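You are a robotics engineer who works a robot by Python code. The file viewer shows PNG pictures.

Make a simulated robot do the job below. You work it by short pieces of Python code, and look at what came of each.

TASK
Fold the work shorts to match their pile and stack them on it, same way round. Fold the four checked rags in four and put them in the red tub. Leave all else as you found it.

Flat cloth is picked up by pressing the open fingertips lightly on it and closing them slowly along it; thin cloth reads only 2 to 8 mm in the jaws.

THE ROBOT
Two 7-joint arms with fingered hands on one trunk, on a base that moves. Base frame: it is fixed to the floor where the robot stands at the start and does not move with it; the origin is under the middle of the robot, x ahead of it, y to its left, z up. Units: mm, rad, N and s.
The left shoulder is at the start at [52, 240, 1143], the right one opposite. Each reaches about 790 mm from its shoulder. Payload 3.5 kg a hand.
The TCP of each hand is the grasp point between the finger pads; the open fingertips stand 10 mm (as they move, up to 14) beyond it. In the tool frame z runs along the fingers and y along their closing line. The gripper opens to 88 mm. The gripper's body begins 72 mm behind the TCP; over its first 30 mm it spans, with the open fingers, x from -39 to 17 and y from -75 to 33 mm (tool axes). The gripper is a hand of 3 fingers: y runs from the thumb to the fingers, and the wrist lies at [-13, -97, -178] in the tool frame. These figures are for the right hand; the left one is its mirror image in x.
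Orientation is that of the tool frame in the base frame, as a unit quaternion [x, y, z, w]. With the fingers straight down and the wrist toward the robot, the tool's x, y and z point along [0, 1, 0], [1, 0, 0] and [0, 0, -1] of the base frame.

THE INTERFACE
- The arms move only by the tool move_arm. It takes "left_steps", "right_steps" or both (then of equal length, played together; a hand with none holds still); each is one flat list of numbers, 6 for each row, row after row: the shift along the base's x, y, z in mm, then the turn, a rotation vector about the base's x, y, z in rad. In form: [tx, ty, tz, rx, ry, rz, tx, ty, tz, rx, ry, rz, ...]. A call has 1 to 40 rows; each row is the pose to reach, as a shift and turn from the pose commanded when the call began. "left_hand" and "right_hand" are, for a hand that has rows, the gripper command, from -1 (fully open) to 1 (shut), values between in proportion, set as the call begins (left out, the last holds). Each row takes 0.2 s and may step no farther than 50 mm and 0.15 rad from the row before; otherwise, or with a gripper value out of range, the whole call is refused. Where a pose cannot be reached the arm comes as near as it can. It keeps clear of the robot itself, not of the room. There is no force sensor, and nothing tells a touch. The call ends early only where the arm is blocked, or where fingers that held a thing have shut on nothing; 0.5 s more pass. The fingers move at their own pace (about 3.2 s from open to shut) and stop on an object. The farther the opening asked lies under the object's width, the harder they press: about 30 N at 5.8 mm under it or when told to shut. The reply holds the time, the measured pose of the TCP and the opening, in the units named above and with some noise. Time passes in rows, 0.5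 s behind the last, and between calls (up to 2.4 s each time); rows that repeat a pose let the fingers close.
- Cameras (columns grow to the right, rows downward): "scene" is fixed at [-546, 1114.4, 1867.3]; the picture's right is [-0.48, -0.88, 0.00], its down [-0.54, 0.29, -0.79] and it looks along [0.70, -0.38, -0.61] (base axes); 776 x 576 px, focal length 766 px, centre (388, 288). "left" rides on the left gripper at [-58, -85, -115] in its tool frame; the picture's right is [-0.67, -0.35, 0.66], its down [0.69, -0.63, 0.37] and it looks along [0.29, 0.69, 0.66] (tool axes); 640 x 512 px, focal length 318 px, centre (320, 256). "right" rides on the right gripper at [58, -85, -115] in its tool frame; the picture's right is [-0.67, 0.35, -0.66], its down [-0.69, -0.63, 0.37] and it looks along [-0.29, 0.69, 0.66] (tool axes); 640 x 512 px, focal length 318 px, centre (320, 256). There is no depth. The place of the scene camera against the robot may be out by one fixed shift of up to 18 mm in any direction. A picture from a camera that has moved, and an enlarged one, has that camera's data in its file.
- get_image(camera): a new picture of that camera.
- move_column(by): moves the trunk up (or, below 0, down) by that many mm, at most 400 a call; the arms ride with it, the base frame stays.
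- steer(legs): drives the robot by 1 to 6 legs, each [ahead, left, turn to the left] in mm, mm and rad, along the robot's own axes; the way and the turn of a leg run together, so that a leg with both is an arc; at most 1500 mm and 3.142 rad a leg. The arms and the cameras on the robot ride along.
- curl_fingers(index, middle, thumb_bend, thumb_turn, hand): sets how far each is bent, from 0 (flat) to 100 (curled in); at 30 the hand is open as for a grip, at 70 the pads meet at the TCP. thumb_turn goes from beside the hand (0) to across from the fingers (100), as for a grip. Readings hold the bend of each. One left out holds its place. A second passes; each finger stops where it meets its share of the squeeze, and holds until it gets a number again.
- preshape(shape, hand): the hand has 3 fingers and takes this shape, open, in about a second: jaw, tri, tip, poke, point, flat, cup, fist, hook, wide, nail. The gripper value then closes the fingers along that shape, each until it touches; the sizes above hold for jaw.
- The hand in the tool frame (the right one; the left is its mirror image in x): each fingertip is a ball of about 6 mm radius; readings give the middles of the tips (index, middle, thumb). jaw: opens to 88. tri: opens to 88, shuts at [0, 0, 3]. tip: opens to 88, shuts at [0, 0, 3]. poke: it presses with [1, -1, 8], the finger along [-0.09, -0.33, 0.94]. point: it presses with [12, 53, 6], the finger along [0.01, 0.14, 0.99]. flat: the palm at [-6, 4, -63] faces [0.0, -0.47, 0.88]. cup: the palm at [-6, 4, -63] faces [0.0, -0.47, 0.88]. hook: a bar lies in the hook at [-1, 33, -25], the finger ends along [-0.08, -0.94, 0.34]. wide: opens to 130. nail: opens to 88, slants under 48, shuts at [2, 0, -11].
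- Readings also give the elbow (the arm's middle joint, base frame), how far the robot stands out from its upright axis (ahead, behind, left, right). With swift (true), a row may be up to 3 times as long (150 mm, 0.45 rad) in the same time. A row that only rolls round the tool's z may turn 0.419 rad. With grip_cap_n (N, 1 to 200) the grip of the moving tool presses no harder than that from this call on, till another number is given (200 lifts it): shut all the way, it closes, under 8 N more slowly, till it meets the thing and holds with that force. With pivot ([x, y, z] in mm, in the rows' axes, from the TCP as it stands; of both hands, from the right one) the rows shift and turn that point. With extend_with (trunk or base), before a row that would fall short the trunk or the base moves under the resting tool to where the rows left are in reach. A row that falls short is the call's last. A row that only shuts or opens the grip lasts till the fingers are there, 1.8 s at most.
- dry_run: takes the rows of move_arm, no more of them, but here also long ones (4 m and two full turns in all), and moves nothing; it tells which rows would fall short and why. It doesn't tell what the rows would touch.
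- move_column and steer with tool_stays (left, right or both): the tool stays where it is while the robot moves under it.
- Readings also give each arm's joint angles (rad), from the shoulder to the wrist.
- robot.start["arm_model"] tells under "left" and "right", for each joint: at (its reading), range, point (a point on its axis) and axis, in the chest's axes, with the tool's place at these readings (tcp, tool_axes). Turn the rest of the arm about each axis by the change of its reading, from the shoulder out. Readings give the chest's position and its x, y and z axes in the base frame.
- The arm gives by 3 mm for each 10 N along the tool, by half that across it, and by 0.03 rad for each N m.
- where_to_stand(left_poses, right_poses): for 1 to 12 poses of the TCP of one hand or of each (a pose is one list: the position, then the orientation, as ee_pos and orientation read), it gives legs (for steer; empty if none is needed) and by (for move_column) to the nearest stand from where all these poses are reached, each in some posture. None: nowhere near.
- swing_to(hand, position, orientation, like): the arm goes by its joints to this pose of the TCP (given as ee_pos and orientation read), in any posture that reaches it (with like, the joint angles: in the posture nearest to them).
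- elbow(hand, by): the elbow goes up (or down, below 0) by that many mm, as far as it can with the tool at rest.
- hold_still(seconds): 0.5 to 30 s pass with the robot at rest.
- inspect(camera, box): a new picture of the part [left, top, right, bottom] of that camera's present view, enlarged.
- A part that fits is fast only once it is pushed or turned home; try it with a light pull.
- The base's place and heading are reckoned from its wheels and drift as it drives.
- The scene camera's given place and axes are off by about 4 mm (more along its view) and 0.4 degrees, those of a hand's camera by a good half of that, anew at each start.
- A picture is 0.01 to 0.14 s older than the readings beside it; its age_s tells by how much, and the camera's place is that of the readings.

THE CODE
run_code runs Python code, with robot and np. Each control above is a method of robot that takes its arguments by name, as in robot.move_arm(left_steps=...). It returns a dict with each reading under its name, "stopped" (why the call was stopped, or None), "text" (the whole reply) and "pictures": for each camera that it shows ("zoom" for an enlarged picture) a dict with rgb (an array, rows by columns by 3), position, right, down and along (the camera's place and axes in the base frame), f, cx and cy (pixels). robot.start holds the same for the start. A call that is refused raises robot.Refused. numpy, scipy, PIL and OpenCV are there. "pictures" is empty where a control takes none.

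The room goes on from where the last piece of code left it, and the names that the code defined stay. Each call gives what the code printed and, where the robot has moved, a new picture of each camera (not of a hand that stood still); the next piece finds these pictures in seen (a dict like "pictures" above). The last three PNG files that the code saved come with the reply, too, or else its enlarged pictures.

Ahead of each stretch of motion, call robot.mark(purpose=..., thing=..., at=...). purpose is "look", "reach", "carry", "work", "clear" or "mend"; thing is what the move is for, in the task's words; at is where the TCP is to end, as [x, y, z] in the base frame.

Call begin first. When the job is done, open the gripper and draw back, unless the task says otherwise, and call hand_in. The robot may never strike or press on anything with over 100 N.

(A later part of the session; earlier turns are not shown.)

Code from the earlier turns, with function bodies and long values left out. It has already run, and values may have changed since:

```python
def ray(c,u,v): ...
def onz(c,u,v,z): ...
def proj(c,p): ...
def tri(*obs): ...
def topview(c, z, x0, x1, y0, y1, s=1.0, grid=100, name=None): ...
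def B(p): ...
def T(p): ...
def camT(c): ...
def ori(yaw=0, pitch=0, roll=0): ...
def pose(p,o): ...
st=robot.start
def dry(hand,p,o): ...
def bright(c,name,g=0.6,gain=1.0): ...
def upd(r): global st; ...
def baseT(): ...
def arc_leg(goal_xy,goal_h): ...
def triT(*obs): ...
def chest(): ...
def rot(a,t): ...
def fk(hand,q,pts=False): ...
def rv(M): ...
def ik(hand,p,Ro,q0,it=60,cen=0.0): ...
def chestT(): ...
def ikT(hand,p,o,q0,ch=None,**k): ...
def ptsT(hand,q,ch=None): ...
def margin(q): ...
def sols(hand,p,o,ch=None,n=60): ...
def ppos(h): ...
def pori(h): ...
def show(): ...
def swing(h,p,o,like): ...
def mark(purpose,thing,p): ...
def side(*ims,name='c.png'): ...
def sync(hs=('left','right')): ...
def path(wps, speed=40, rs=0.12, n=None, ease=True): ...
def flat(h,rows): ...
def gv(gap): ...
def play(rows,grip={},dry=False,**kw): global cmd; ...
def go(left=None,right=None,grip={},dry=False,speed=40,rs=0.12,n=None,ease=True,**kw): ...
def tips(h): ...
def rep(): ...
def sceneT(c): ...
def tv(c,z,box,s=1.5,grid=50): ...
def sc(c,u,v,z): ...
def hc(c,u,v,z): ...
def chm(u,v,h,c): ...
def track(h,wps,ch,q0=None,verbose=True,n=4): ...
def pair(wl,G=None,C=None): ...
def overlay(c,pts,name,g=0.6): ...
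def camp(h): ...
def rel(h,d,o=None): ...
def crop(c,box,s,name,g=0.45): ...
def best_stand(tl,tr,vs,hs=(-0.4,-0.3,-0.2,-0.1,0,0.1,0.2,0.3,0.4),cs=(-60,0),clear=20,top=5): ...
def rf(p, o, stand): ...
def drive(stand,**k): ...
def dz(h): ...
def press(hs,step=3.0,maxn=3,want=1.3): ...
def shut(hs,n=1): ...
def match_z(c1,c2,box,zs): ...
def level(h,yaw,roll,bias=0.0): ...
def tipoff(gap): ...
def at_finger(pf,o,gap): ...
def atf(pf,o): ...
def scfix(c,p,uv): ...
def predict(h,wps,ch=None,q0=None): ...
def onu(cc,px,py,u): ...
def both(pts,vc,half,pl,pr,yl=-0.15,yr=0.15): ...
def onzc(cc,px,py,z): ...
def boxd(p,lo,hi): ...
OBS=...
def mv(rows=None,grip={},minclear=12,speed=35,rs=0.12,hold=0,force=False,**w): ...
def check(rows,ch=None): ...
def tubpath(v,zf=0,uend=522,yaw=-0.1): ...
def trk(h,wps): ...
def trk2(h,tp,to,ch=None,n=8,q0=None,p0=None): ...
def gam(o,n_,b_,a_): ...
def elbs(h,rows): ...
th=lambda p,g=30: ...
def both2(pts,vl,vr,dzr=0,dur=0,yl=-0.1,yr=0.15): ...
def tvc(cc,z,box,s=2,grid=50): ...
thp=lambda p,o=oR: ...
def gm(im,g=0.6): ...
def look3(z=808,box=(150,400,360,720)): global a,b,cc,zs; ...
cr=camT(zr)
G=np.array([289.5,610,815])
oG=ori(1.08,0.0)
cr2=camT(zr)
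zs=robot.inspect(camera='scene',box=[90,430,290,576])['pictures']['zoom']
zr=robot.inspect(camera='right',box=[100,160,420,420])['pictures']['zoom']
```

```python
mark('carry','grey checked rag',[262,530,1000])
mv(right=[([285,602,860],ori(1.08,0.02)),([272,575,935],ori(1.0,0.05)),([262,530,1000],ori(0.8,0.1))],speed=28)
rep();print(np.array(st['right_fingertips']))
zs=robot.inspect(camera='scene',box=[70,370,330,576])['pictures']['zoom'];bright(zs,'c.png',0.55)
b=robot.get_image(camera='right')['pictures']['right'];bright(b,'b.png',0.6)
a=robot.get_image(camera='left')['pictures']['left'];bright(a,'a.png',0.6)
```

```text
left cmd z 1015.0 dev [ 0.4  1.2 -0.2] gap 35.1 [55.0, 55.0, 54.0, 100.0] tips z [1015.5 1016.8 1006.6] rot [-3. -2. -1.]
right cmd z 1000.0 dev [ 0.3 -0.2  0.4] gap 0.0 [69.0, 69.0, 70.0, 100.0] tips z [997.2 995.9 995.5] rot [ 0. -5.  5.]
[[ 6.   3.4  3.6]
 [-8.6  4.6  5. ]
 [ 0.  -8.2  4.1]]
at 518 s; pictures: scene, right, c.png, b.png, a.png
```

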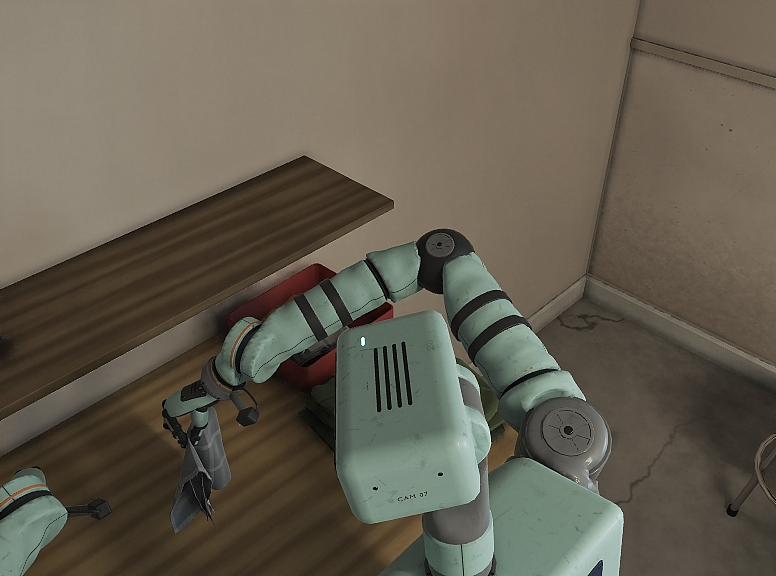

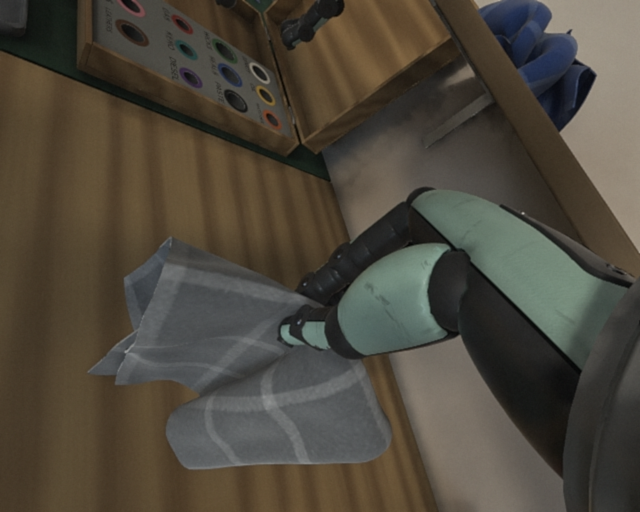

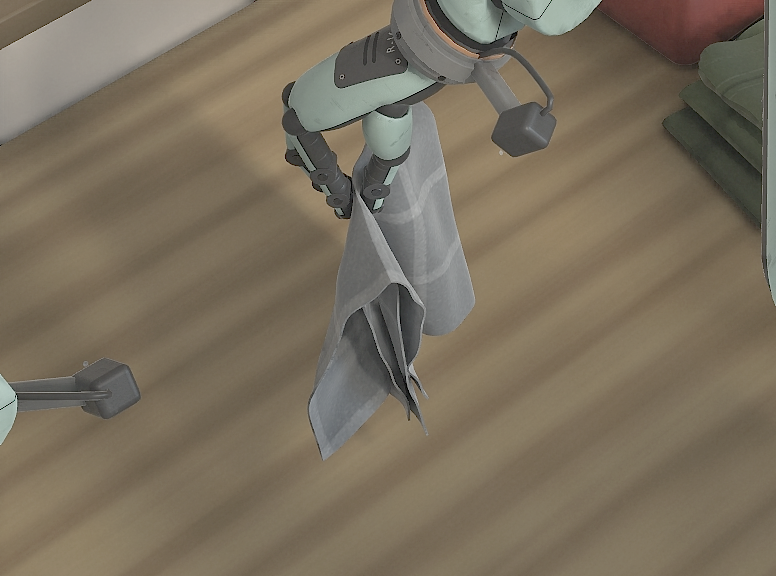

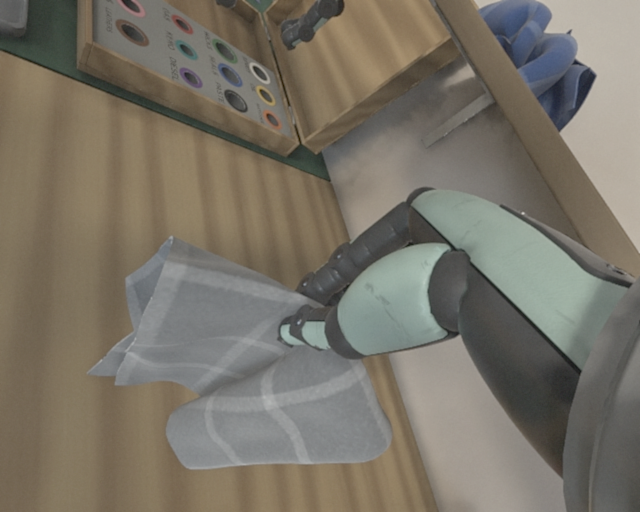

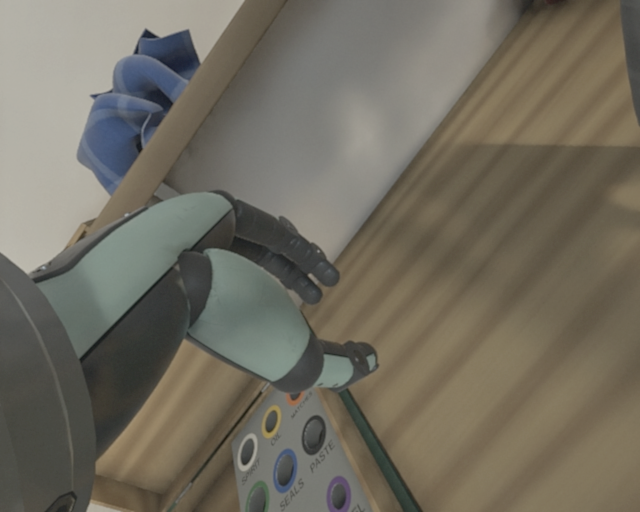

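```python
rep()
zs=robot.inspect(camera='scene',box=[130,400,290,545])['pictures']['zoom'];bright(zs,'c.png',0.55)
zr=robot.inspect(camera='right',box=[70,220,410,490])['pictures']['zoom'];bright(zr,'b.png',0.6)
print(zs['rgb'].shape,zr['rgb'].shape)
```

```text
left cmd z 1015.0 dev [ 0.4  1.2 -0.2] gap 35.1 [55.0, 55.0, 54.0, 100.0] tips z [1015.5 1016.8 1006.6] rot [-3. -2. -1.]
right cmd z 1000.0 dev [ 0.3 -0.2  0.4] gap 0.0 [69.0, 69.0, 70.0, 100.0] tips z [997.2 995.9 995.5] rot [ 0. -5.  5.]
(576, 776, 3) (512, 640, 3)
at 518 s; pictures: c.png, b.png
```

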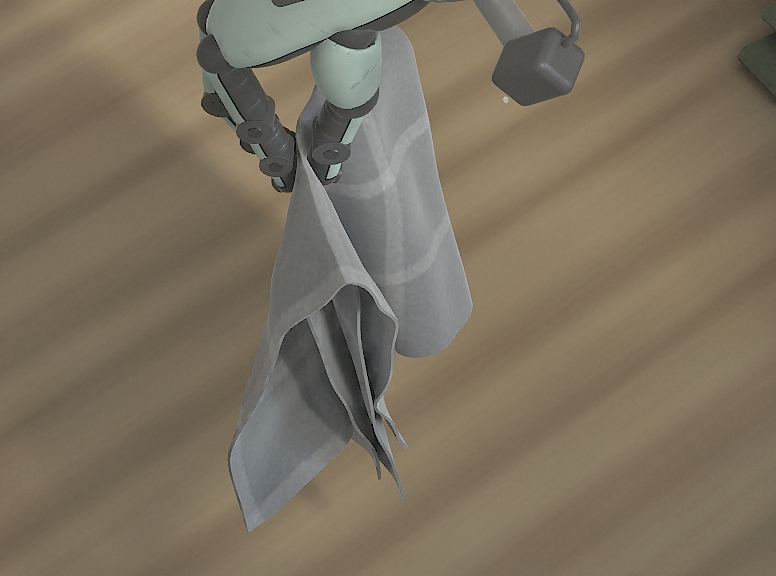

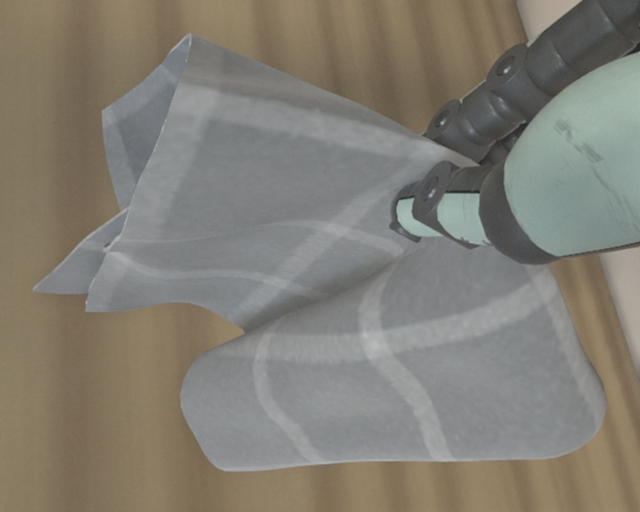

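```python
cs=sceneT(zs);cs['position']=cs['position']+[0,-10,6];cr=camT(zr)
P0=ppos('right');yw=0.8
def loc(p):
    d=np.array(p)-P0;return np.array([d[0]*np.cos(yw)+d[1]*np.sin(yw),-d[0]*np.sin(yw)+d[1]*np.cos(yw),d[2]]).round(0)
for n,a_,b_ in [('fold open end',(352,285),(190,35)),('c1',(406,446),(86,311)),('c2',(403,497),(34,290)),('c4',(248,532),(103,110)),('closed end',(472,305),(222,470)),('closed fold',(400,30),(604,410)),('x1',(387,182),(373,343)),('x2',(397,280),(262,350)),('bulge',(415,357),(183,395))]:
    p,e=tri((cs,*a_),(cr,*b_));print(n,p,e,'fwd,left,up',loc(p))
```

```text
fold open end [ 191.5  553.8 1012.8] [4.8, 4.8] fwd,left,up [-32.  68.  12.]
c1 [219.4 532.  866.8] [0.5, 0.5] fwd,left,up [ -28.   32. -134.]
c2 [207.7 543.1 856.4] [0.4, 0.4] fwd,left,up [ -29.   48. -144.]
c4 [224.3 599.9 875.4] [1.5, 1.5] fwd,left,up [  24.   76. -125.]
closed end [259.6 471.5 863.8] [0.1, 0.1] fwd,left,up [ -44.  -39. -137.]
closed fold [ 269.8  474.  1020.4] [0.0, 0.0] fwd,left,up [-35. -44.  20.]
x1 [256.9 498.5 964.5] [0.4, 0.4] fwd,left,up [-26. -18. -36.]
x2 [252.9 504.9 914.8] [0.2, 0.2] fwd,left,up [-24. -11. -86.]
bulge [252.1 500.9 862.8] [3.5, 3.5] fwd,left,up [ -28.  -13. -138.]
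at 518 s; pictures: none, as the robot has not moved
```

```python
for p in [(86,311),(130,308),(180,302),(215,313),(243,332),(215,345),(190,367),(182,400),(200,440),(222,470)]: print(p,loc(onz(cr,*p,863)))
print('scene')
for p in [(248,532),(300,487),(352,438),(380,478),(397,352),(420,357),(450,340),(472,305)]: print(p,loc(onz(cs,*p,866)))
for pt in [-0.3,-0.6,-0.9]:
  for yw_ in [0.8,0.4,1.2]:
    rows=path(dict(right=[([290,560,900],ori(yw_,pt))]))
    r=robot.dry_run(right_steps=flat('right',rows['right']));print(pt,yw_,r['text'][:90].replace('\n',' '),check(rows)[0])
```

```text
(86, 311) [ -27.   32. -137.]
(130, 308) [ -19.   21. -137.]
(180, 302) [  -8.    8. -137.]
(215, 313) [  -4.   -6. -137.]
(243, 332) [  -4.  -19. -137.]
(215, 345) [ -13.  -12. -137.]
(190, 367) [ -23.   -9. -137.]
(182, 400) [ -33.  -13. -137.]
(200, 440) [ -40.  -26. -137.]
(222, 470) [ -44.  -39. -137.]
scene
(248, 532) [  25.   70. -134.]
(300, 487) [   9.   50. -134.]
(352, 438) [  -7.   28. -134.]
(380, 478) [ -21.   47. -134.]
(397, 352) [ -17.  -14. -134.]
(420, 357) [ -27.  -11. -134.]
(450, 340) [ -38.  -19. -134.]
(472, 305) [ -44.  -37. -134.]
-0.3 0.8 every row is in reach right fingertips at the last pose, as now bent (base frame): [[277.0 [(49, 'right', 'wrist', 'shelf', 4)]
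-0.3 0.4 every row is in reach right fingertips at the last pose, as now bent (base frame): [[279.0 [(62, 'right', 'wrist', 'shelf', 5)]
-0.3 1.2 every row is in reach right fingertips at the last pose, as now bent (base frame): [[276.0 [(33, 'right', 'wrist', 'shelf', 5)]
-0.6 0.8 right hand would fall short: row 7 (row 7: the arm is stretched; short by 3.0 mm and 0.017 [(11, 'right', 'wrist', 'shelf', 6)]
-0.6 0.4 every row is in reach right fingertips at the last pose, as now bent (base frame): [[278.0 [(7, 'right', 'wrist', 'shelf', 7)]
-0.6 1.2 every row is in reach right fingertips at the last pose, as now bent (base frame): [[276.0 [(16, 'right', 'wrist', 'shelf', 7)]
-0.9 0.8 right hand would fall short: row 8, 9, 10 (row 8: the arm is stretched; short by 10.0 mm a [(12, 'right', 'wrist', 'shelf', 6)]
-0.9 0.4 right hand would fall short: row 8, 9, 10 (row 8: the arm is stretched; short by 9.0 mm an [(6, 'right', 'wrist', 'shelf', 6)]
-0.9 1.2 right hand would fall short: row 8, 9, 10 (row 8: the arm is stretched; short by 8.0 mm an [(23, 'right', 'wrist', 'shelf', 6)]
at 518 s; pictures: scene
```

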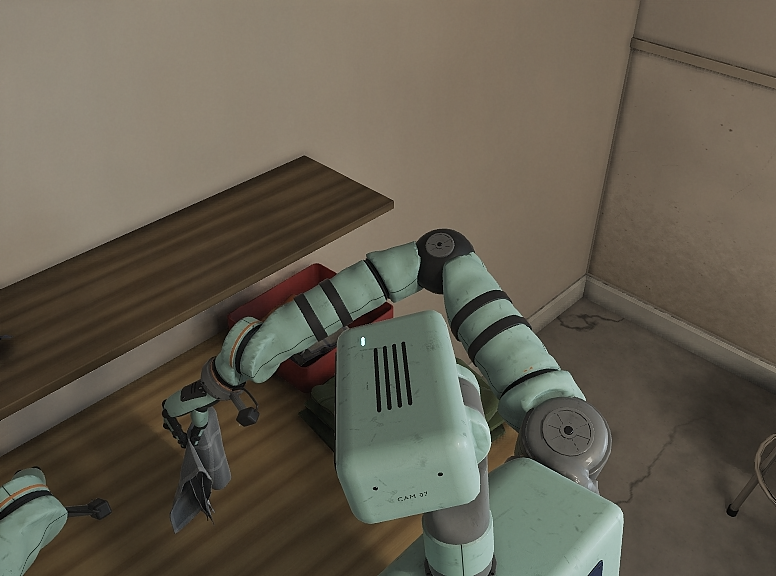

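```python
mark('mend','grey checked rag',[305,596,822])
y=0.93
ok=mv(right=[([232,497,968],ori(0.88,0.05)),([236,503,938],ori(y,0.0)),([264,541,885],ori(y,-0.12)),([292,579,842],ori(y,-0.15)),([305,596,822],ori(y,-0.12))],speed=26)
rep()
zs=robot.inspect(camera='scene',box=[80,400,320,576])['pictures']['zoom'];bright(zs,'c.png',0.55)
b=robot.get_image(camera='right')['pictures']['right'];bright(b,'b.png',0.6)
```

```text
left cmd z 1015.0 dev [ 0.5  1.6 -0.3] gap 35.1 [55.0, 55.0, 54.0, 100.0] tips z [1015.4 1016.7 1006.5] rot [-3. -2. -1.]
right cmd z 822.0 dev [ 0.6  0.8 -0.1] gap 0.0 [69.0, 69.0, 70.0, 100.0] tips z [817.9 816.4 818.8] rot [-1.  3. -2.]
at 521 s; pictures: scene, right, c.png, b.png
```

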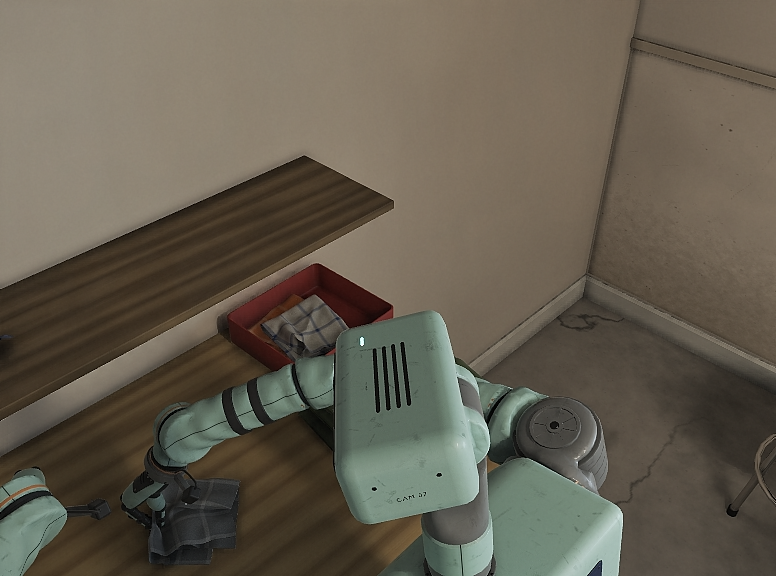

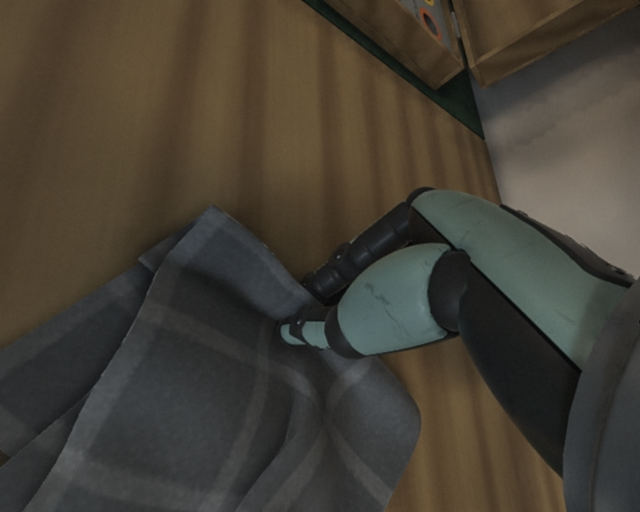

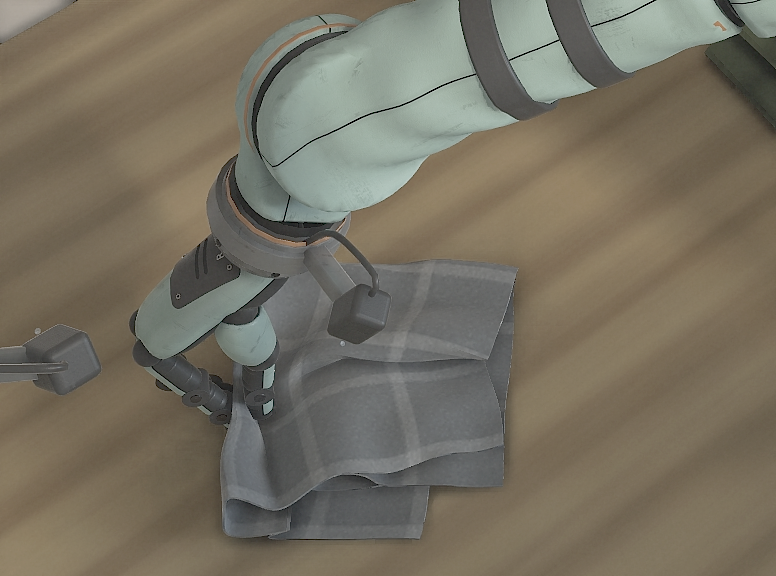

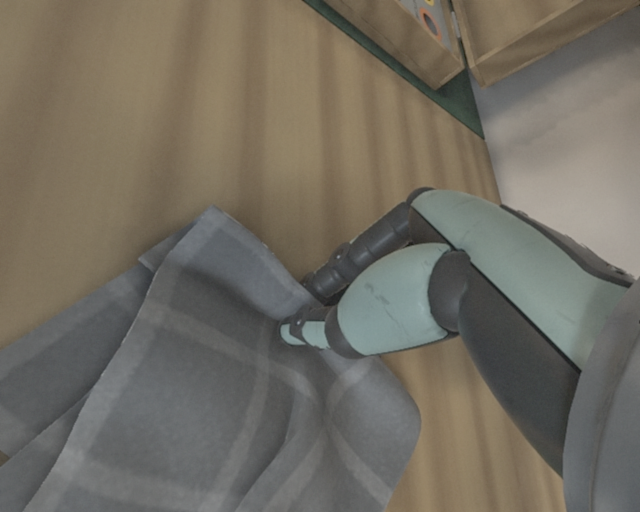

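```python
mark('mend','grey checked rag',[335,550,890])
ok=mv(right=[([305,596,860],ori(0.9,-0.08)),([318,578,888],ori(0.6,0.0)),([330,552,890],ori(0.2,0.0))],grip={'right':gv(36)},hold=5,speed=26)
rep()
zs=robot.inspect(camera='scene',box=[100,420,290,576])['pictures']['zoom'];bright(zs,'c.png',0.55)
b=robot.get_image(camera='right')['pictures']['right']
cs=sceneT(zs);cs['position']=cs['position']+[0,-10,6]
side(gm(tvc(cs,822,(130,410,410,690),2.3),0.8),gm(tvc(camT(b),822,(130,410,410,690),2.3),0.8),name='a.png')
zr=robot.inspect(camera='right',box=[60,200,450,512])['pictures']['zoom'];bright(zr,'b.png',0.6)
```

```text
left cmd z 1015.0 dev [ 0.4  1.6 -0.2] gap 35.1 [55.0, 55.0, 54.0, 100.0] tips z [1015.5 1016.8 1006.6] rot [-3. -2. -1.]
right cmd z 890.0 dev [0.7 0.2 0.6] gap 36.3 [53.0, 53.0, 53.0, 100.0] tips z [886.9 887.6 888.7] rot [-1. -1. -2.]
at 525 s; pictures: scene, right, c.png, a.png, b.png
```

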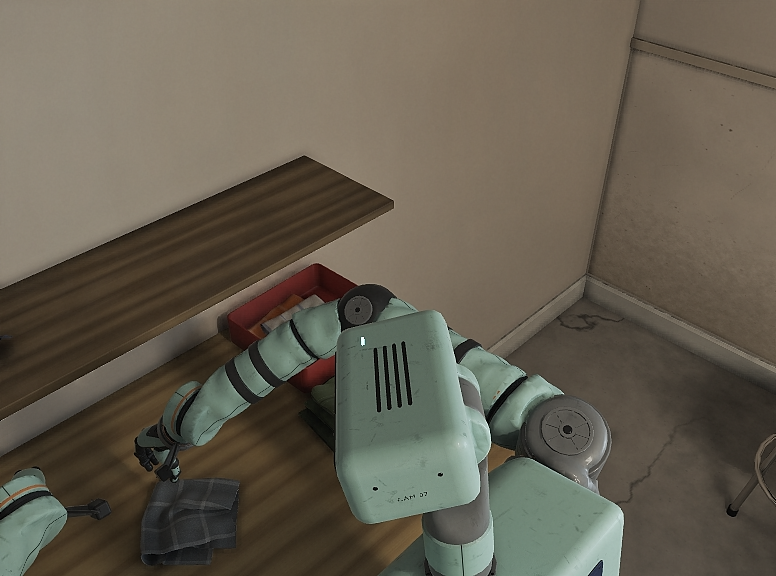

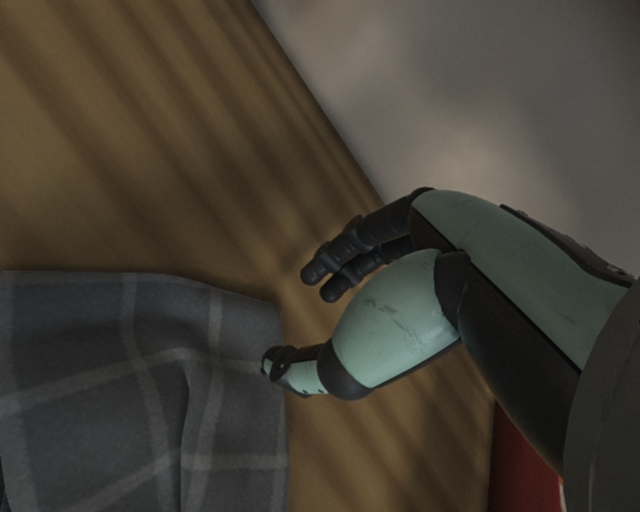

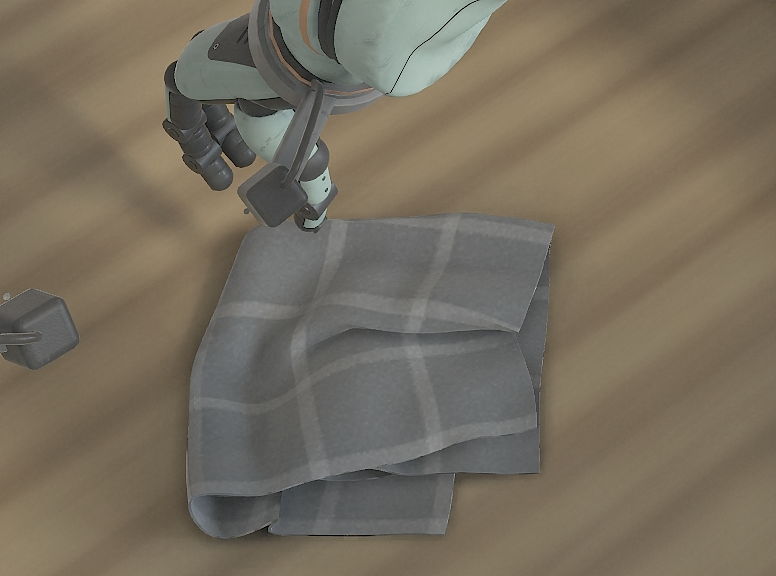

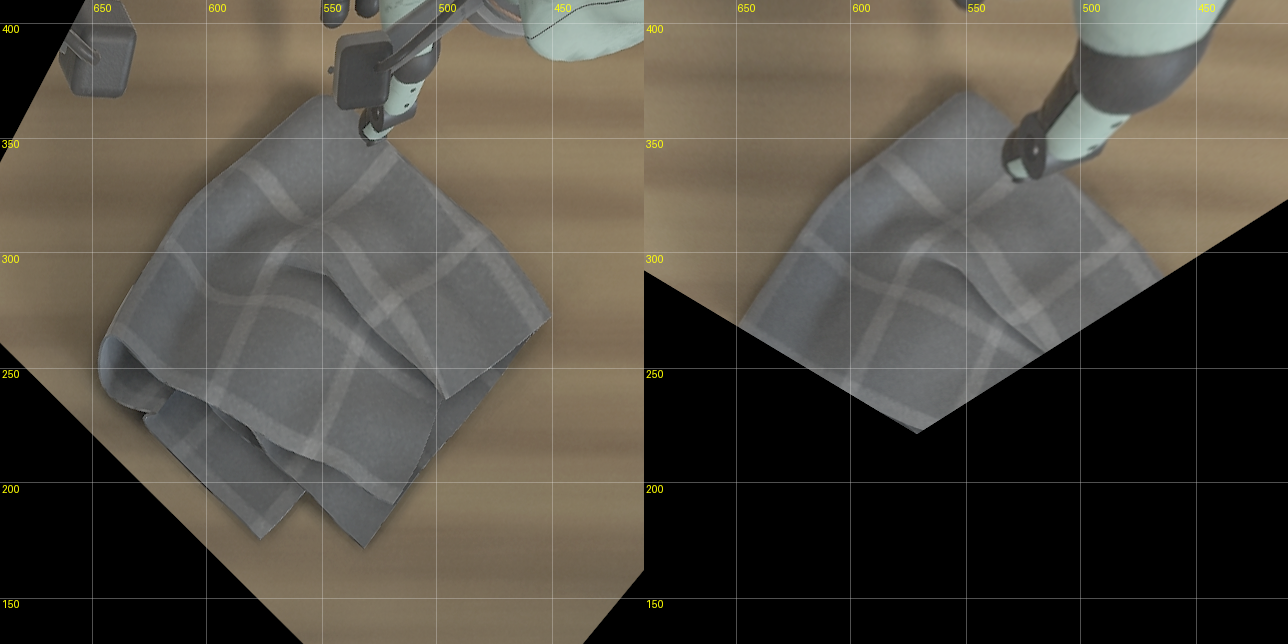

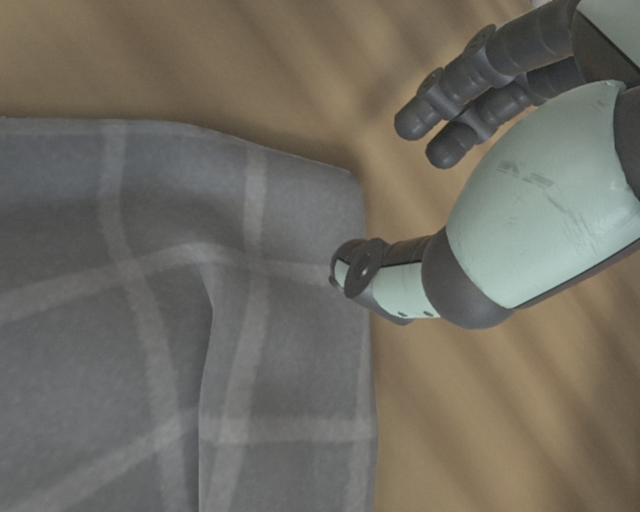

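```python
cr=camT(zr)
for n,a_,b_ in [('x',(318,305),(253,262)),('fold stripe',(215,310),(257,148)),('fold stripe2',(192,402),(115,124)),('corner',(250,229),(350,170)),('closed stripe',(447,222),(372,430))]:
    print(n,tri((cs,*a_),(cr,*b_)))
a=robot.get_image(camera='left')['pictures']['left']
zl=robot.inspect(camera='left',box=[500,130,640,270])['pictures']['zoom'];bright(zl,'a.png',0.6)
zr2=robot.inspect(camera='right',box=[200,250,340,370])['pictures']['zoom'];bright(zr2,'b.png',0.6)
```

```text
x (array([314.7, 552.2, 817.8]), [2.1, 2.1])
fold stripe (array([343. , 585.3, 820.4]), [0.4, 0.4])
fold stripe2 (array([306.3, 619. , 823.5]), [1.5, 1.5])
corner (array([356.3, 556.4, 839.4]), [1.3, 1.3])
closed stripe (array([302.7, 486.7, 831.5]), [0.9, 0.9])
at 525 s; pictures: a.png, b.png
```

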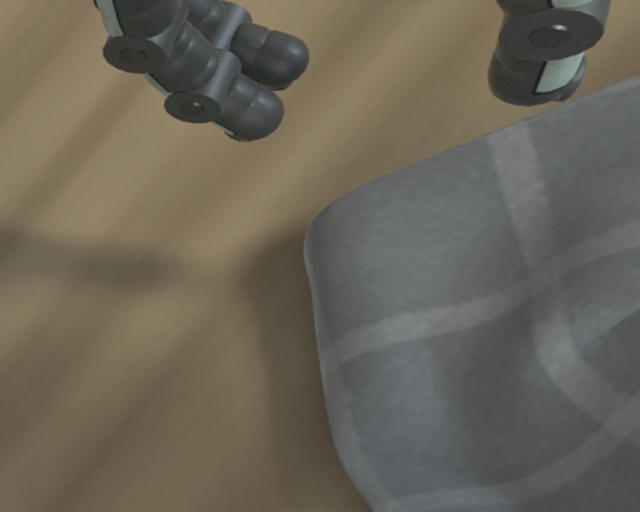

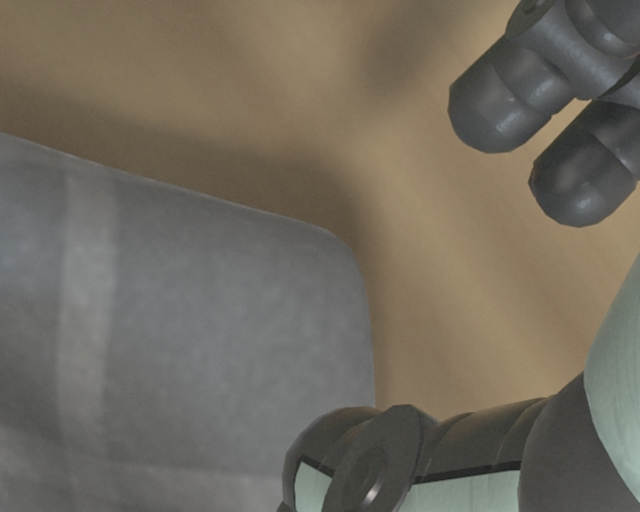

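```python
cl=camT(zl);cr2=camT(zr2)
print(tri((cl,312,222),(cr2,345,242)))
print(tri((cl,335,352),(cr2,88,178)))
print(tri((cl,535,285),(cr,253,262)))
print(tri((cl,262,112),(cr2,485,118)),tips('right').round(1))
print(cl['position'],cr2['position'])
```

```text
(array([364.1, 552.6, 830.8]), [0.1, 0.1])
(array([336.1, 585.7, 831.6]), [0.3, 0.3])
(array([311.1, 556.7, 828.8]), [0.6, 0.6])
(array([344. , 565.4, 894.6]), [0.8, 0.8]) [[354.2 560.9 886.9]
 [356.9 547.2 887.6]
 [306.3 547.4 888.7]]
[ 162.46  711.26 1110.5 ] [ 235.34  593.31 1004.8 ]
at 525 s; pictures: none, as the robot has not moved
```

```python
G=np.array([351,553.5,815]);oG=ori(0.0,-0.12)
mark('reach','grey checked rag, closed corner',G)
ok=mv(right=[([351,553.5,855],ori(0.02,-0.1)),(G,oG)],speed=20)
if ok:
    zl=robot.inspect(camera='left',box=[500,130,640,270])['pictures']['zoom'];bright(zl,'a.png',0.6)
    shut(['right'],n=1)
rep();print(np.array(st['right_fingertips']))
zl=robot.inspect(camera='left',box=[500,130,640,270])['pictures']['zoom'];bright(zl,'c.png',0.6)
zr=robot.inspect(camera='right',box=[100,200,420,460])['pictures']['zoom'];bright(zr,'b.png',0.6)
```

```text
left cmd z 1015.0 dev [ 0.4  1.5 -0.2] gap 35.1 [55.0, 55.0, 54.0, 100.0] tips z [1015.5 1016.8 1006.6] rot [-3. -2. -1.]
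right cmd z 815.0 dev [ 1.2  0.8 -0.1] gap 0.0 [70.0, 71.0, 68.0, 100.0] tips z [810.9 810.  813.5] rot [-3. -2.  3.]
[[ 4.6  2.   3.8]
 [-9.   2.9  4.6]
 [ 0.8 -9.7  2.6]]
at 529 s; pictures: scene, right, a.png, c.png, b.png
```

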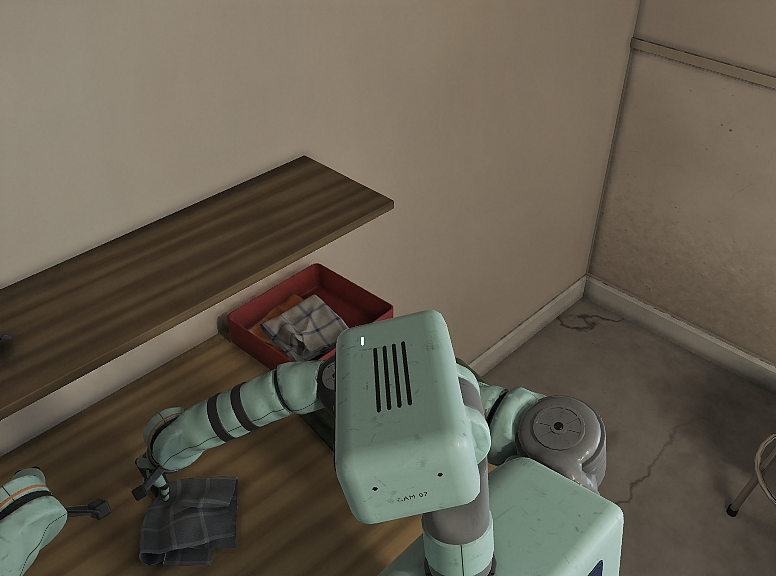

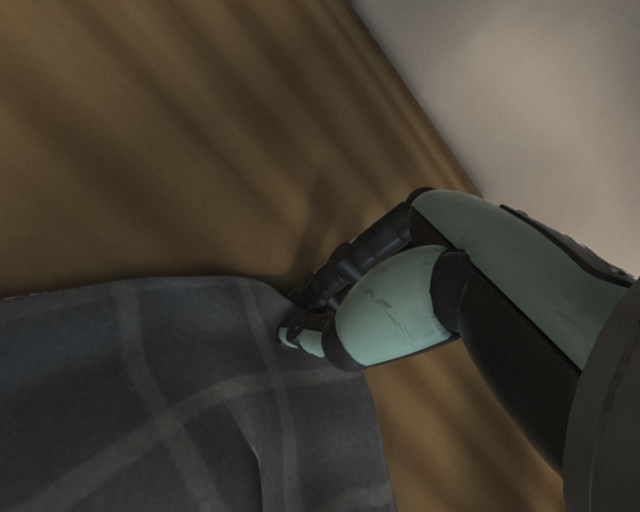

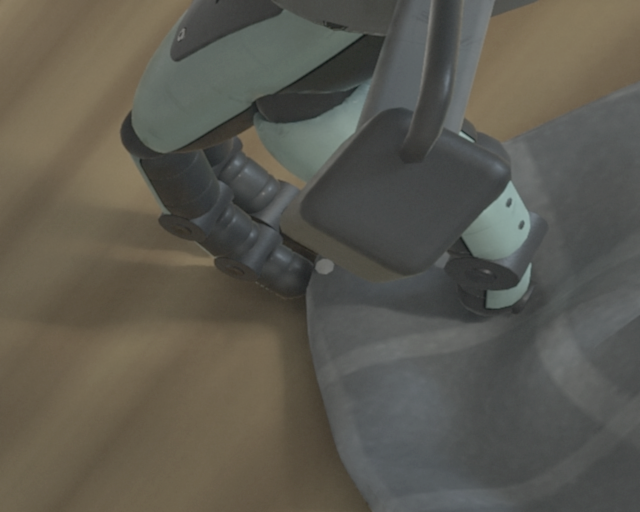

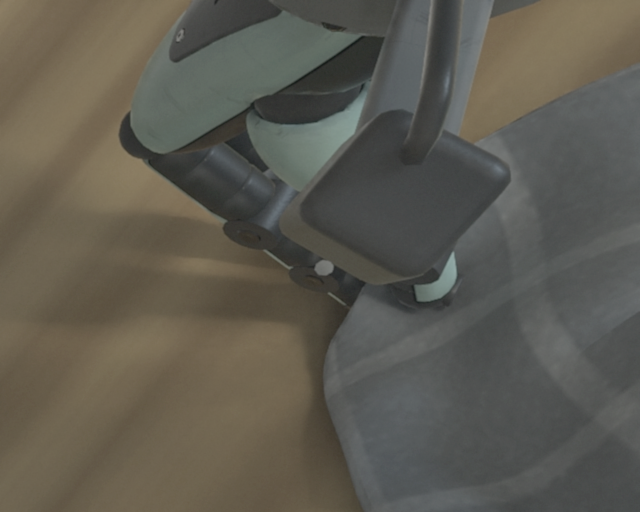

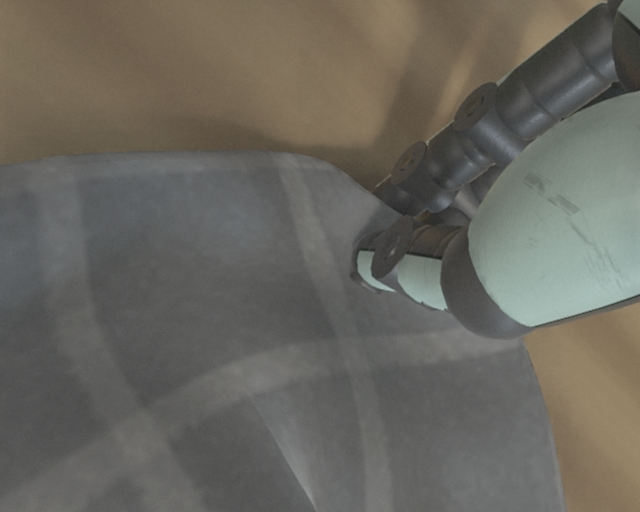

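```python
mark('carry','grey checked rag',[265,510,1040])
mv(right=[([343,553,865],ori(0,-0.05)),([303,545,955],ori(0.05,0.05)),([265,510,1040],ori(0.1,0.12))],speed=28)
rep();print(np.array(st['right_fingertips']))
zs=robot.inspect(camera='scene',box=[110,370,310,545])['pictures']['zoom'];bright(zs,'c.png',0.55)
zr=robot.inspect(camera='right',box=[60,210,420,500])['pictures']['zoom'];bright(zr,'b.png',0.6)
```

```text
left cmd z 1015.0 dev [ 0.7  1.6 -0.4] gap 35.1 [55.0, 55.0, 54.0, 100.0] tips z [1015.3 1016.6 1006.4] rot [-3. -2. -1.]
right cmd z 1040.0 dev [0.4 0.2 0.9] gap 0.0 [70.0, 70.0, 68.0, 100.0] tips z [1037.4 1035.7 1037.2] rot [ 1.  0. -6.]
[[ 4.6  2.   3.8]
 [-8.7  2.6  5.5]
 [ 0.8 -9.7  2.6]]
at 532 s; pictures: scene, right, c.png, b.png
```

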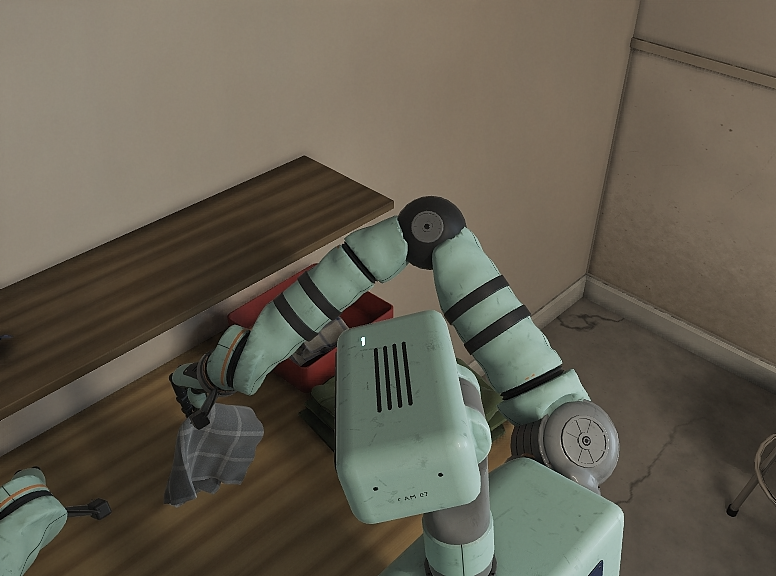

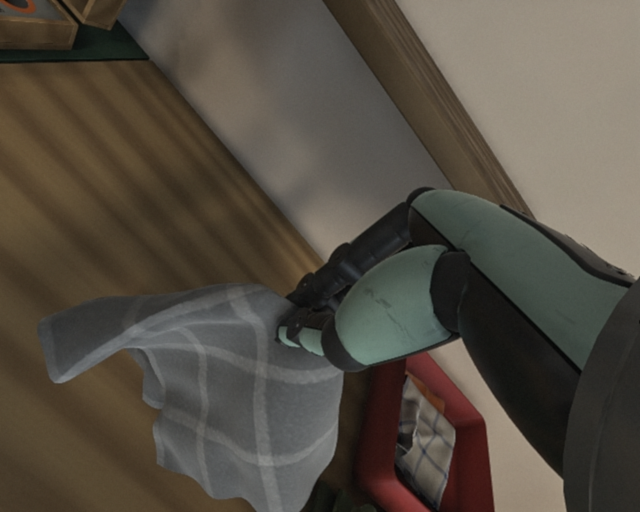

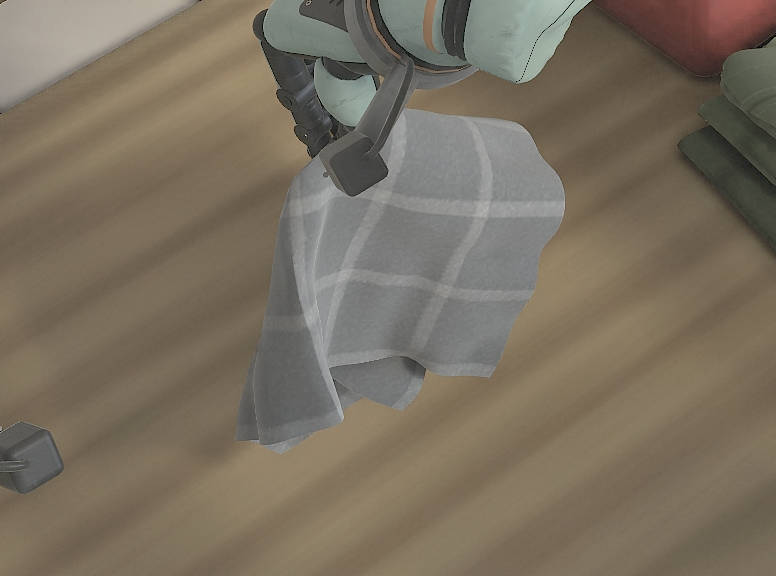

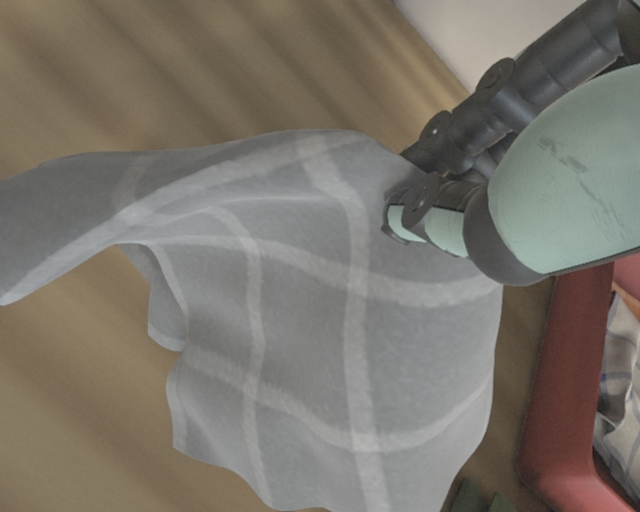

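```python
b=robot.get_image(camera='right')['pictures']['right'];cb=camT(b)
cs=sceneT(zs);cs['position']=cs['position']+[0,-10,6];cr=camT(zr)
P0=ppos('right');yw=0.1
for n,a_,c_,b_ in [('free corner top',(491,376),cr,(174,447)),('x11',(383,200),cr,(357,280)),('x12',(483,209),cr,(362,440)),('x22',(443,291),cr,(252,385)),('x21',(346,277),cr,(252,245)),('fold end top',(343,420),cb,(56,382)),('fold end b',(262,443),cb,(39,324)),('inner corner',(403,409),cr,(150,335)),('edge s2',(418,352),cr,(185,355))]:
    p,e=tri((cs,*a_),(c_,*b_));print(n,p,e,'fwd,left,up',loc(p))
zs2=robot.inspect(camera='scene',box=[150,440,240,515])['pictures']['zoom'];bright(zs2,'c.png',0.55)
zr2=robot.inspect(camera='right',box=[20,270,220,440])['pictures']['zoom'];bright(zr2,'b.png',0.6)
```

```text
free corner top [224.8 477.6 878.9] [2.9, 2.9] fwd,left,up [ -44.  -28. -162.]
x11 [261.9 494.3 989.1] [1.6, 1.6] fwd,left,up [ -5. -16. -52.]
x12 [232.1 460.7 978.6] [2.3, 2.3] fwd,left,up [-38. -46. -62.]
x22 [236.9 486.8 939.6] [2.1, 2.1] fwd,left,up [ -31.  -20. -101.]
x21 [258.9 522.7 962.7] [2.4, 2.4] fwd,left,up [ -5.  13. -78.]
fold end top [208.6 562.2 941.1] [2.9, 2.9] fwd,left,up [ -51.   57. -100.]
fold end b [224.7 591.7 937.7] [0.5, 0.5] fwd,left,up [ -32.   85. -103.]
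inner corner [254.1 511.4 859. ] [2.3, 2.3] fwd,left,up [ -11.    2. -182.]
edge s2 [241.1 504.  906.9] [2.4, 2.4] fwd,left,up [ -25.   -4. -134.]
at 532 s; pictures: c.png, b.png
```

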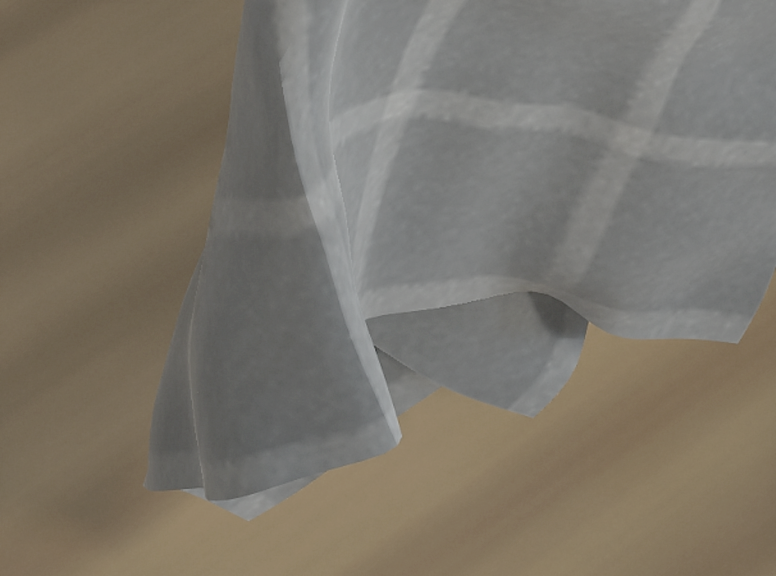

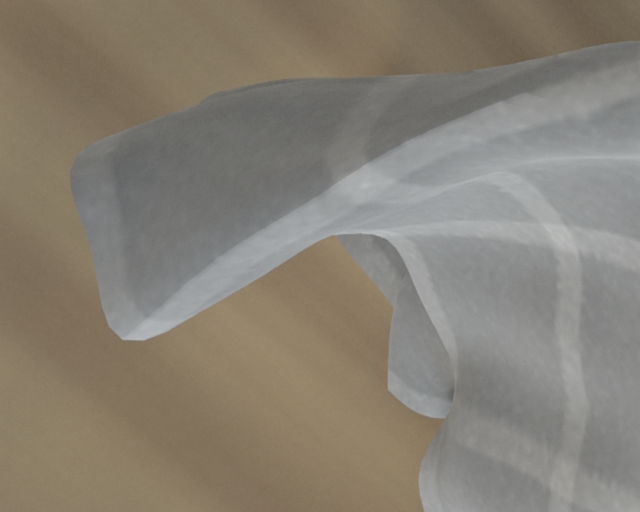

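```python
def sim(h,wps,ch,q0):
    q=np.array(q0);out=[]
    for p,o in wps:
        p=np.array(p,float)
        q,e,a=ikT(h,p,o,q,ch,it=40);P=ptsT(h,q,ch);m=(1e9,)
        bodies=[('elbow',P[3],65),('fore',(P[3]+P[5])/2,50),('fore2',(P[3]+3*P[5])/4,48),('upper',(P[1]+P[3])/2,55),('wrist',P[5],55),('cam',p+o.apply([58 if h=='right' else -58,-92,-122]),24),('palm',p+o.apply([0,-25,-95]),38),('back',p+o.apply([0,10,-92]),25),('knuckle',p+o.apply([0,36,-55]),14)]
        for n_,c,r_ in bodies:
            for k,(lo,hi) in OBS.items():
                if k=='tub' and n_ in('palm','back','knuckle') and 385<c[0]<580 and 25<c[1]<220:continue
                d=boxd(c,lo,hi)-r_
                if d<m[0]:m=(round(d),n_,k)
        print(p,'err',round(e,1),round(a,3),'q4',q[3].round(2),'marg',round(margin(q),2),'elb',P[3].round(),m)
    return q
q0=st['right_joint angles']
ch0=chestT();ch1=chm(-286.6,525.5,0,-150)
for yw_ in (-0.5,-0.7):
    print('yaw',yw_)
    q=sim('right',[([272,420,1050],ori(-0.1,.18)),([280,340,1055],ori(-0.3,.22)),([290,265,1050],ori(yw_,.27))],ch0,q0)
    q=sim('right',[([290,265,1050],ori(yw_,.27)),([350,215,1000],ori(yw_,.3)),([395,178,950],ori(yw_,.33)),([445,138,912],ori(yw_,.38)),([495,98,885],ori(yw_,.38)),([540,62,855],ori(yw_,.35))],ch1,q)
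zt=robot.inspect(camera='right',box=[350,340,510,512])['pictures']['zoom'];bright(zt,'b.png',0.6)
```

```text
yaw -0.5
[ 272.  420. 1050.] err 0.1 0.0 q4 1.93 marg 0.42 elb [  13.  212. 1357.] (64, 'knuckle', 'shelf')
[ 280.  340. 1055.] err 0.1 0.0 q4 1.97 marg 0.32 elb [  -5.  177. 1358.] (59, 'knuckle', 'shelf')
[ 290.  265. 1050.] err 0.0 0.0 q4 1.96 marg 0.23 elb [ -13.  154. 1352.] (53, 'knuckle', 'shelf')
[ 290.  265. 1050.] err 0.1 0.0 q4 1.99 marg 0.0 elb [ -21.   99. 1189.] (53, 'knuckle', 'shelf')
[ 350.  215. 1000.] err 0.0 0.0 q4 1.89 marg 0.22 elb [   1.   84. 1156.] (16, 'back', 'shelf')
[395. 178. 950.] err 0.0 0.0 q4 1.78 marg 0.4 elb [  21.   82. 1133.] (35, 'back', 'shelf')
[445. 138. 912.] err 0.0 0.0 q4 1.58 marg 0.44 elb [  47.   89. 1110.] (39, 'wrist', 'shelf')
[495.  98. 885.] err 0.0 0.0 q4 1.26 marg 0.45 elb [  79.  108. 1086.] (34, 'wrist', 'shelf')
[540.  62. 855.] err 0.1 0.0 q4 0.79 marg 0.5 elb [ 118.  141. 1040.] (52, 'cam', 'tub')
yaw -0.7
[ 272.  420. 1050.] err 0.1 0.0 q4 1.93 marg 0.42 elb [  13.  212. 1357.] (64, 'knuckle', 'shelf')
[ 280.  340. 1055.] err 0.1 0.0 q4 1.97 marg 0.32 elb [  -5.  177. 1358.] (59, 'knuckle', 'shelf')
[ 290.  265. 1050.] err 0.0 0.0 q4 1.88 marg 0.21 elb [   0.  185. 1358.] (56, 'knuckle', 'shelf')
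[ 290.  265. 1050.] err 0.1 0.0 q4 1.93 marg 0.0 elb [  -9.  125. 1205.] (56, 'knuckle', 'shelf')
[ 350.  215. 1000.] err 0.0 0.0 q4 1.84 marg 0.23 elb [  18.  108. 1168.] (15, 'back', 'shelf')
[395. 178. 950.] err 0.0 0.0 q4 1.73 marg 0.41 elb [  41.  104. 1140.] (34, 'palm', 'shelf')
[445. 138. 912.] err 0.0 0.0 q4 1.52 marg 0.45 elb [  66.  110. 1113.] (27, 'wrist', 'shelf')
[495.  98. 885.] err 0.0 0.0 q4 1.2 marg 0.47 elb [  95.  127. 1082.] (31, 'wrist', 'shelf')
[540.  62. 855.] err 0.1 0.0 q4 0.71 marg 0.55 elb [ 132.  162. 1031.] (52, 'cam', 'tub')
at 532 s; pictures: b.png
```

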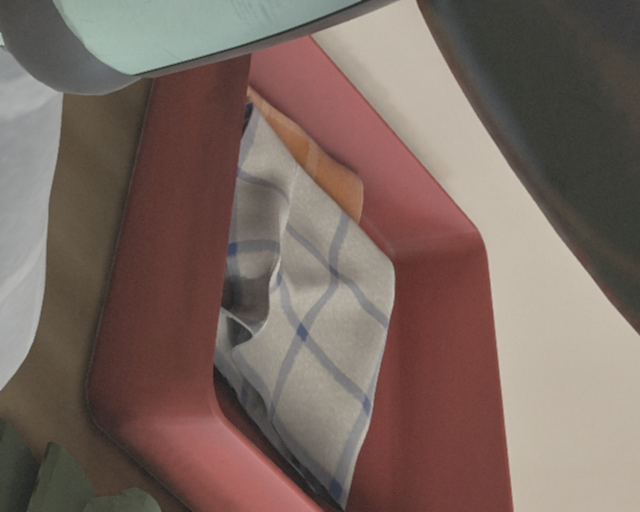

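```python
q=sim('right',[([275,440,1048],ori(-0.1,.3))],ch0,q0)
q=sim('right',[([275,440,1048],ori(-0.1,.3)),([290,340,1052],ori(-0.35,.4)),([305,262,1045],ori(-.6,.42)),([352,215,995],ori(-.65,.42)),([395,178,950],ori(-.65,.4)),([445,138,912],ori(-.65,.38)),([495,98,885],ori(-.65,.38)),([540,62,855],ori(-.65,.35))],ch1,q)
print()
q=sim('right',[([280,400,1052],ori(-0.2,.3)),([305,262,1047],ori(-.6,.42))],ch0,q0)
q=sim('right',[([305,262,1047],ori(-.6,.42))],ch1,q)
```

```text
[ 275.  440. 1048.] err 0.0 0.0 q4 1.96 marg 0.4 elb [  19.  238. 1359.] (68, 'knuckle', 'shelf')
[ 275.  440. 1048.] err 0.1 0.0 q4 1.99 marg 0.0 elb [   7.  186. 1232.] (68, 'knuckle', 'shelf')
[ 290.  340. 1052.] err 0.1 0.0 q4 2.08 marg 0.0 elb [  -7.  136. 1212.] (60, 'knuckle', 'shelf')
[ 305.  262. 1045.] err 0.1 0.0 q4 2.03 marg 0.0 elb [ -11.  118. 1200.] (47, 'knuckle', 'shelf')
[352. 215. 995.] err 0.0 0.0 q4 1.93 marg 0.18 elb [  13.  107. 1172.] (24, 'back', 'shelf')
[395. 178. 950.] err 0.0 0.0 q4 1.79 marg 0.36 elb [  34.  102. 1146.] (36, 'back', 'shelf')
[445. 138. 912.] err 0.0 0.0 q4 1.54 marg 0.37 elb [  61.  109. 1120.] (30, 'wrist', 'shelf')
[495.  98. 885.] err 0.0 0.0 q4 1.22 marg 0.4 elb [  92.  126. 1090.] (32, 'wrist', 'shelf')
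[540.  62. 855.] err 0.1 0.0 q4 0.74 marg 0.47 elb [ 128.  159. 1037.] (52, 'cam', 'tub')

[ 280.  400. 1052.] err 0.0 0.0 q4 1.98 marg 0.36 elb [  12.  219. 1361.] (63, 'knuckle', 'shelf')
[ 305.  262. 1047.] err 0.0 0.0 q4 1.93 marg 0.17 elb [   6.  186. 1351.] (47, 'knuckle', 'shelf')
[ 305.  262. 1047.] err 0.1 0.0 q4 2.02 marg 0.0 elb [ -11.  118. 1200.] (47, 'knuckle', 'shelf')
at 532 s; pictures: none, as the robot has not moved
```

```python
mark('carry','grey checked rag',[540,62,855])
ok=mv(right=[([280,400,1050],ori(-0.2,.28)),([312,258,1040],ori(-.62,.4))],speed=36)
if ok:
    r=upd(robot.move_column(by=-150,tool_stays='both'));print(r['stopped']);print(ppos('right').round(1),ppos('left').round(1),st['chest position'])
rep()
zs=robot.inspect(camera='scene',box=[200,240,420,420])['pictures']['zoom'];bright(zs,'c.png',0.55)
b=robot.get_image(camera='right')['pictures']['right'];bright(b,'b.png',0.6)
```

```text
None
[ 311.8  257.3 1041.9] [ 279.2  740.9 1016.2] [-181.1, 837.6, 981.0]
left cmd z 1015.0 dev [-0.8  0.9  1.2] gap 35.1 [55.0, 55.0, 54.0, 100.0] tips z [1016.9 1018.3 1008. ] rot [-2. -4.  1.]
right cmd z 1040.0 dev [-0.2 -0.7  1.9] gap 0.0 [70.0, 70.0, 68.0, 100.0] tips z [1040.  1039.7 1036. ] rot [-1. -4. -2.]
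at 539 s; pictures: scene, right, c.png, b.png
```

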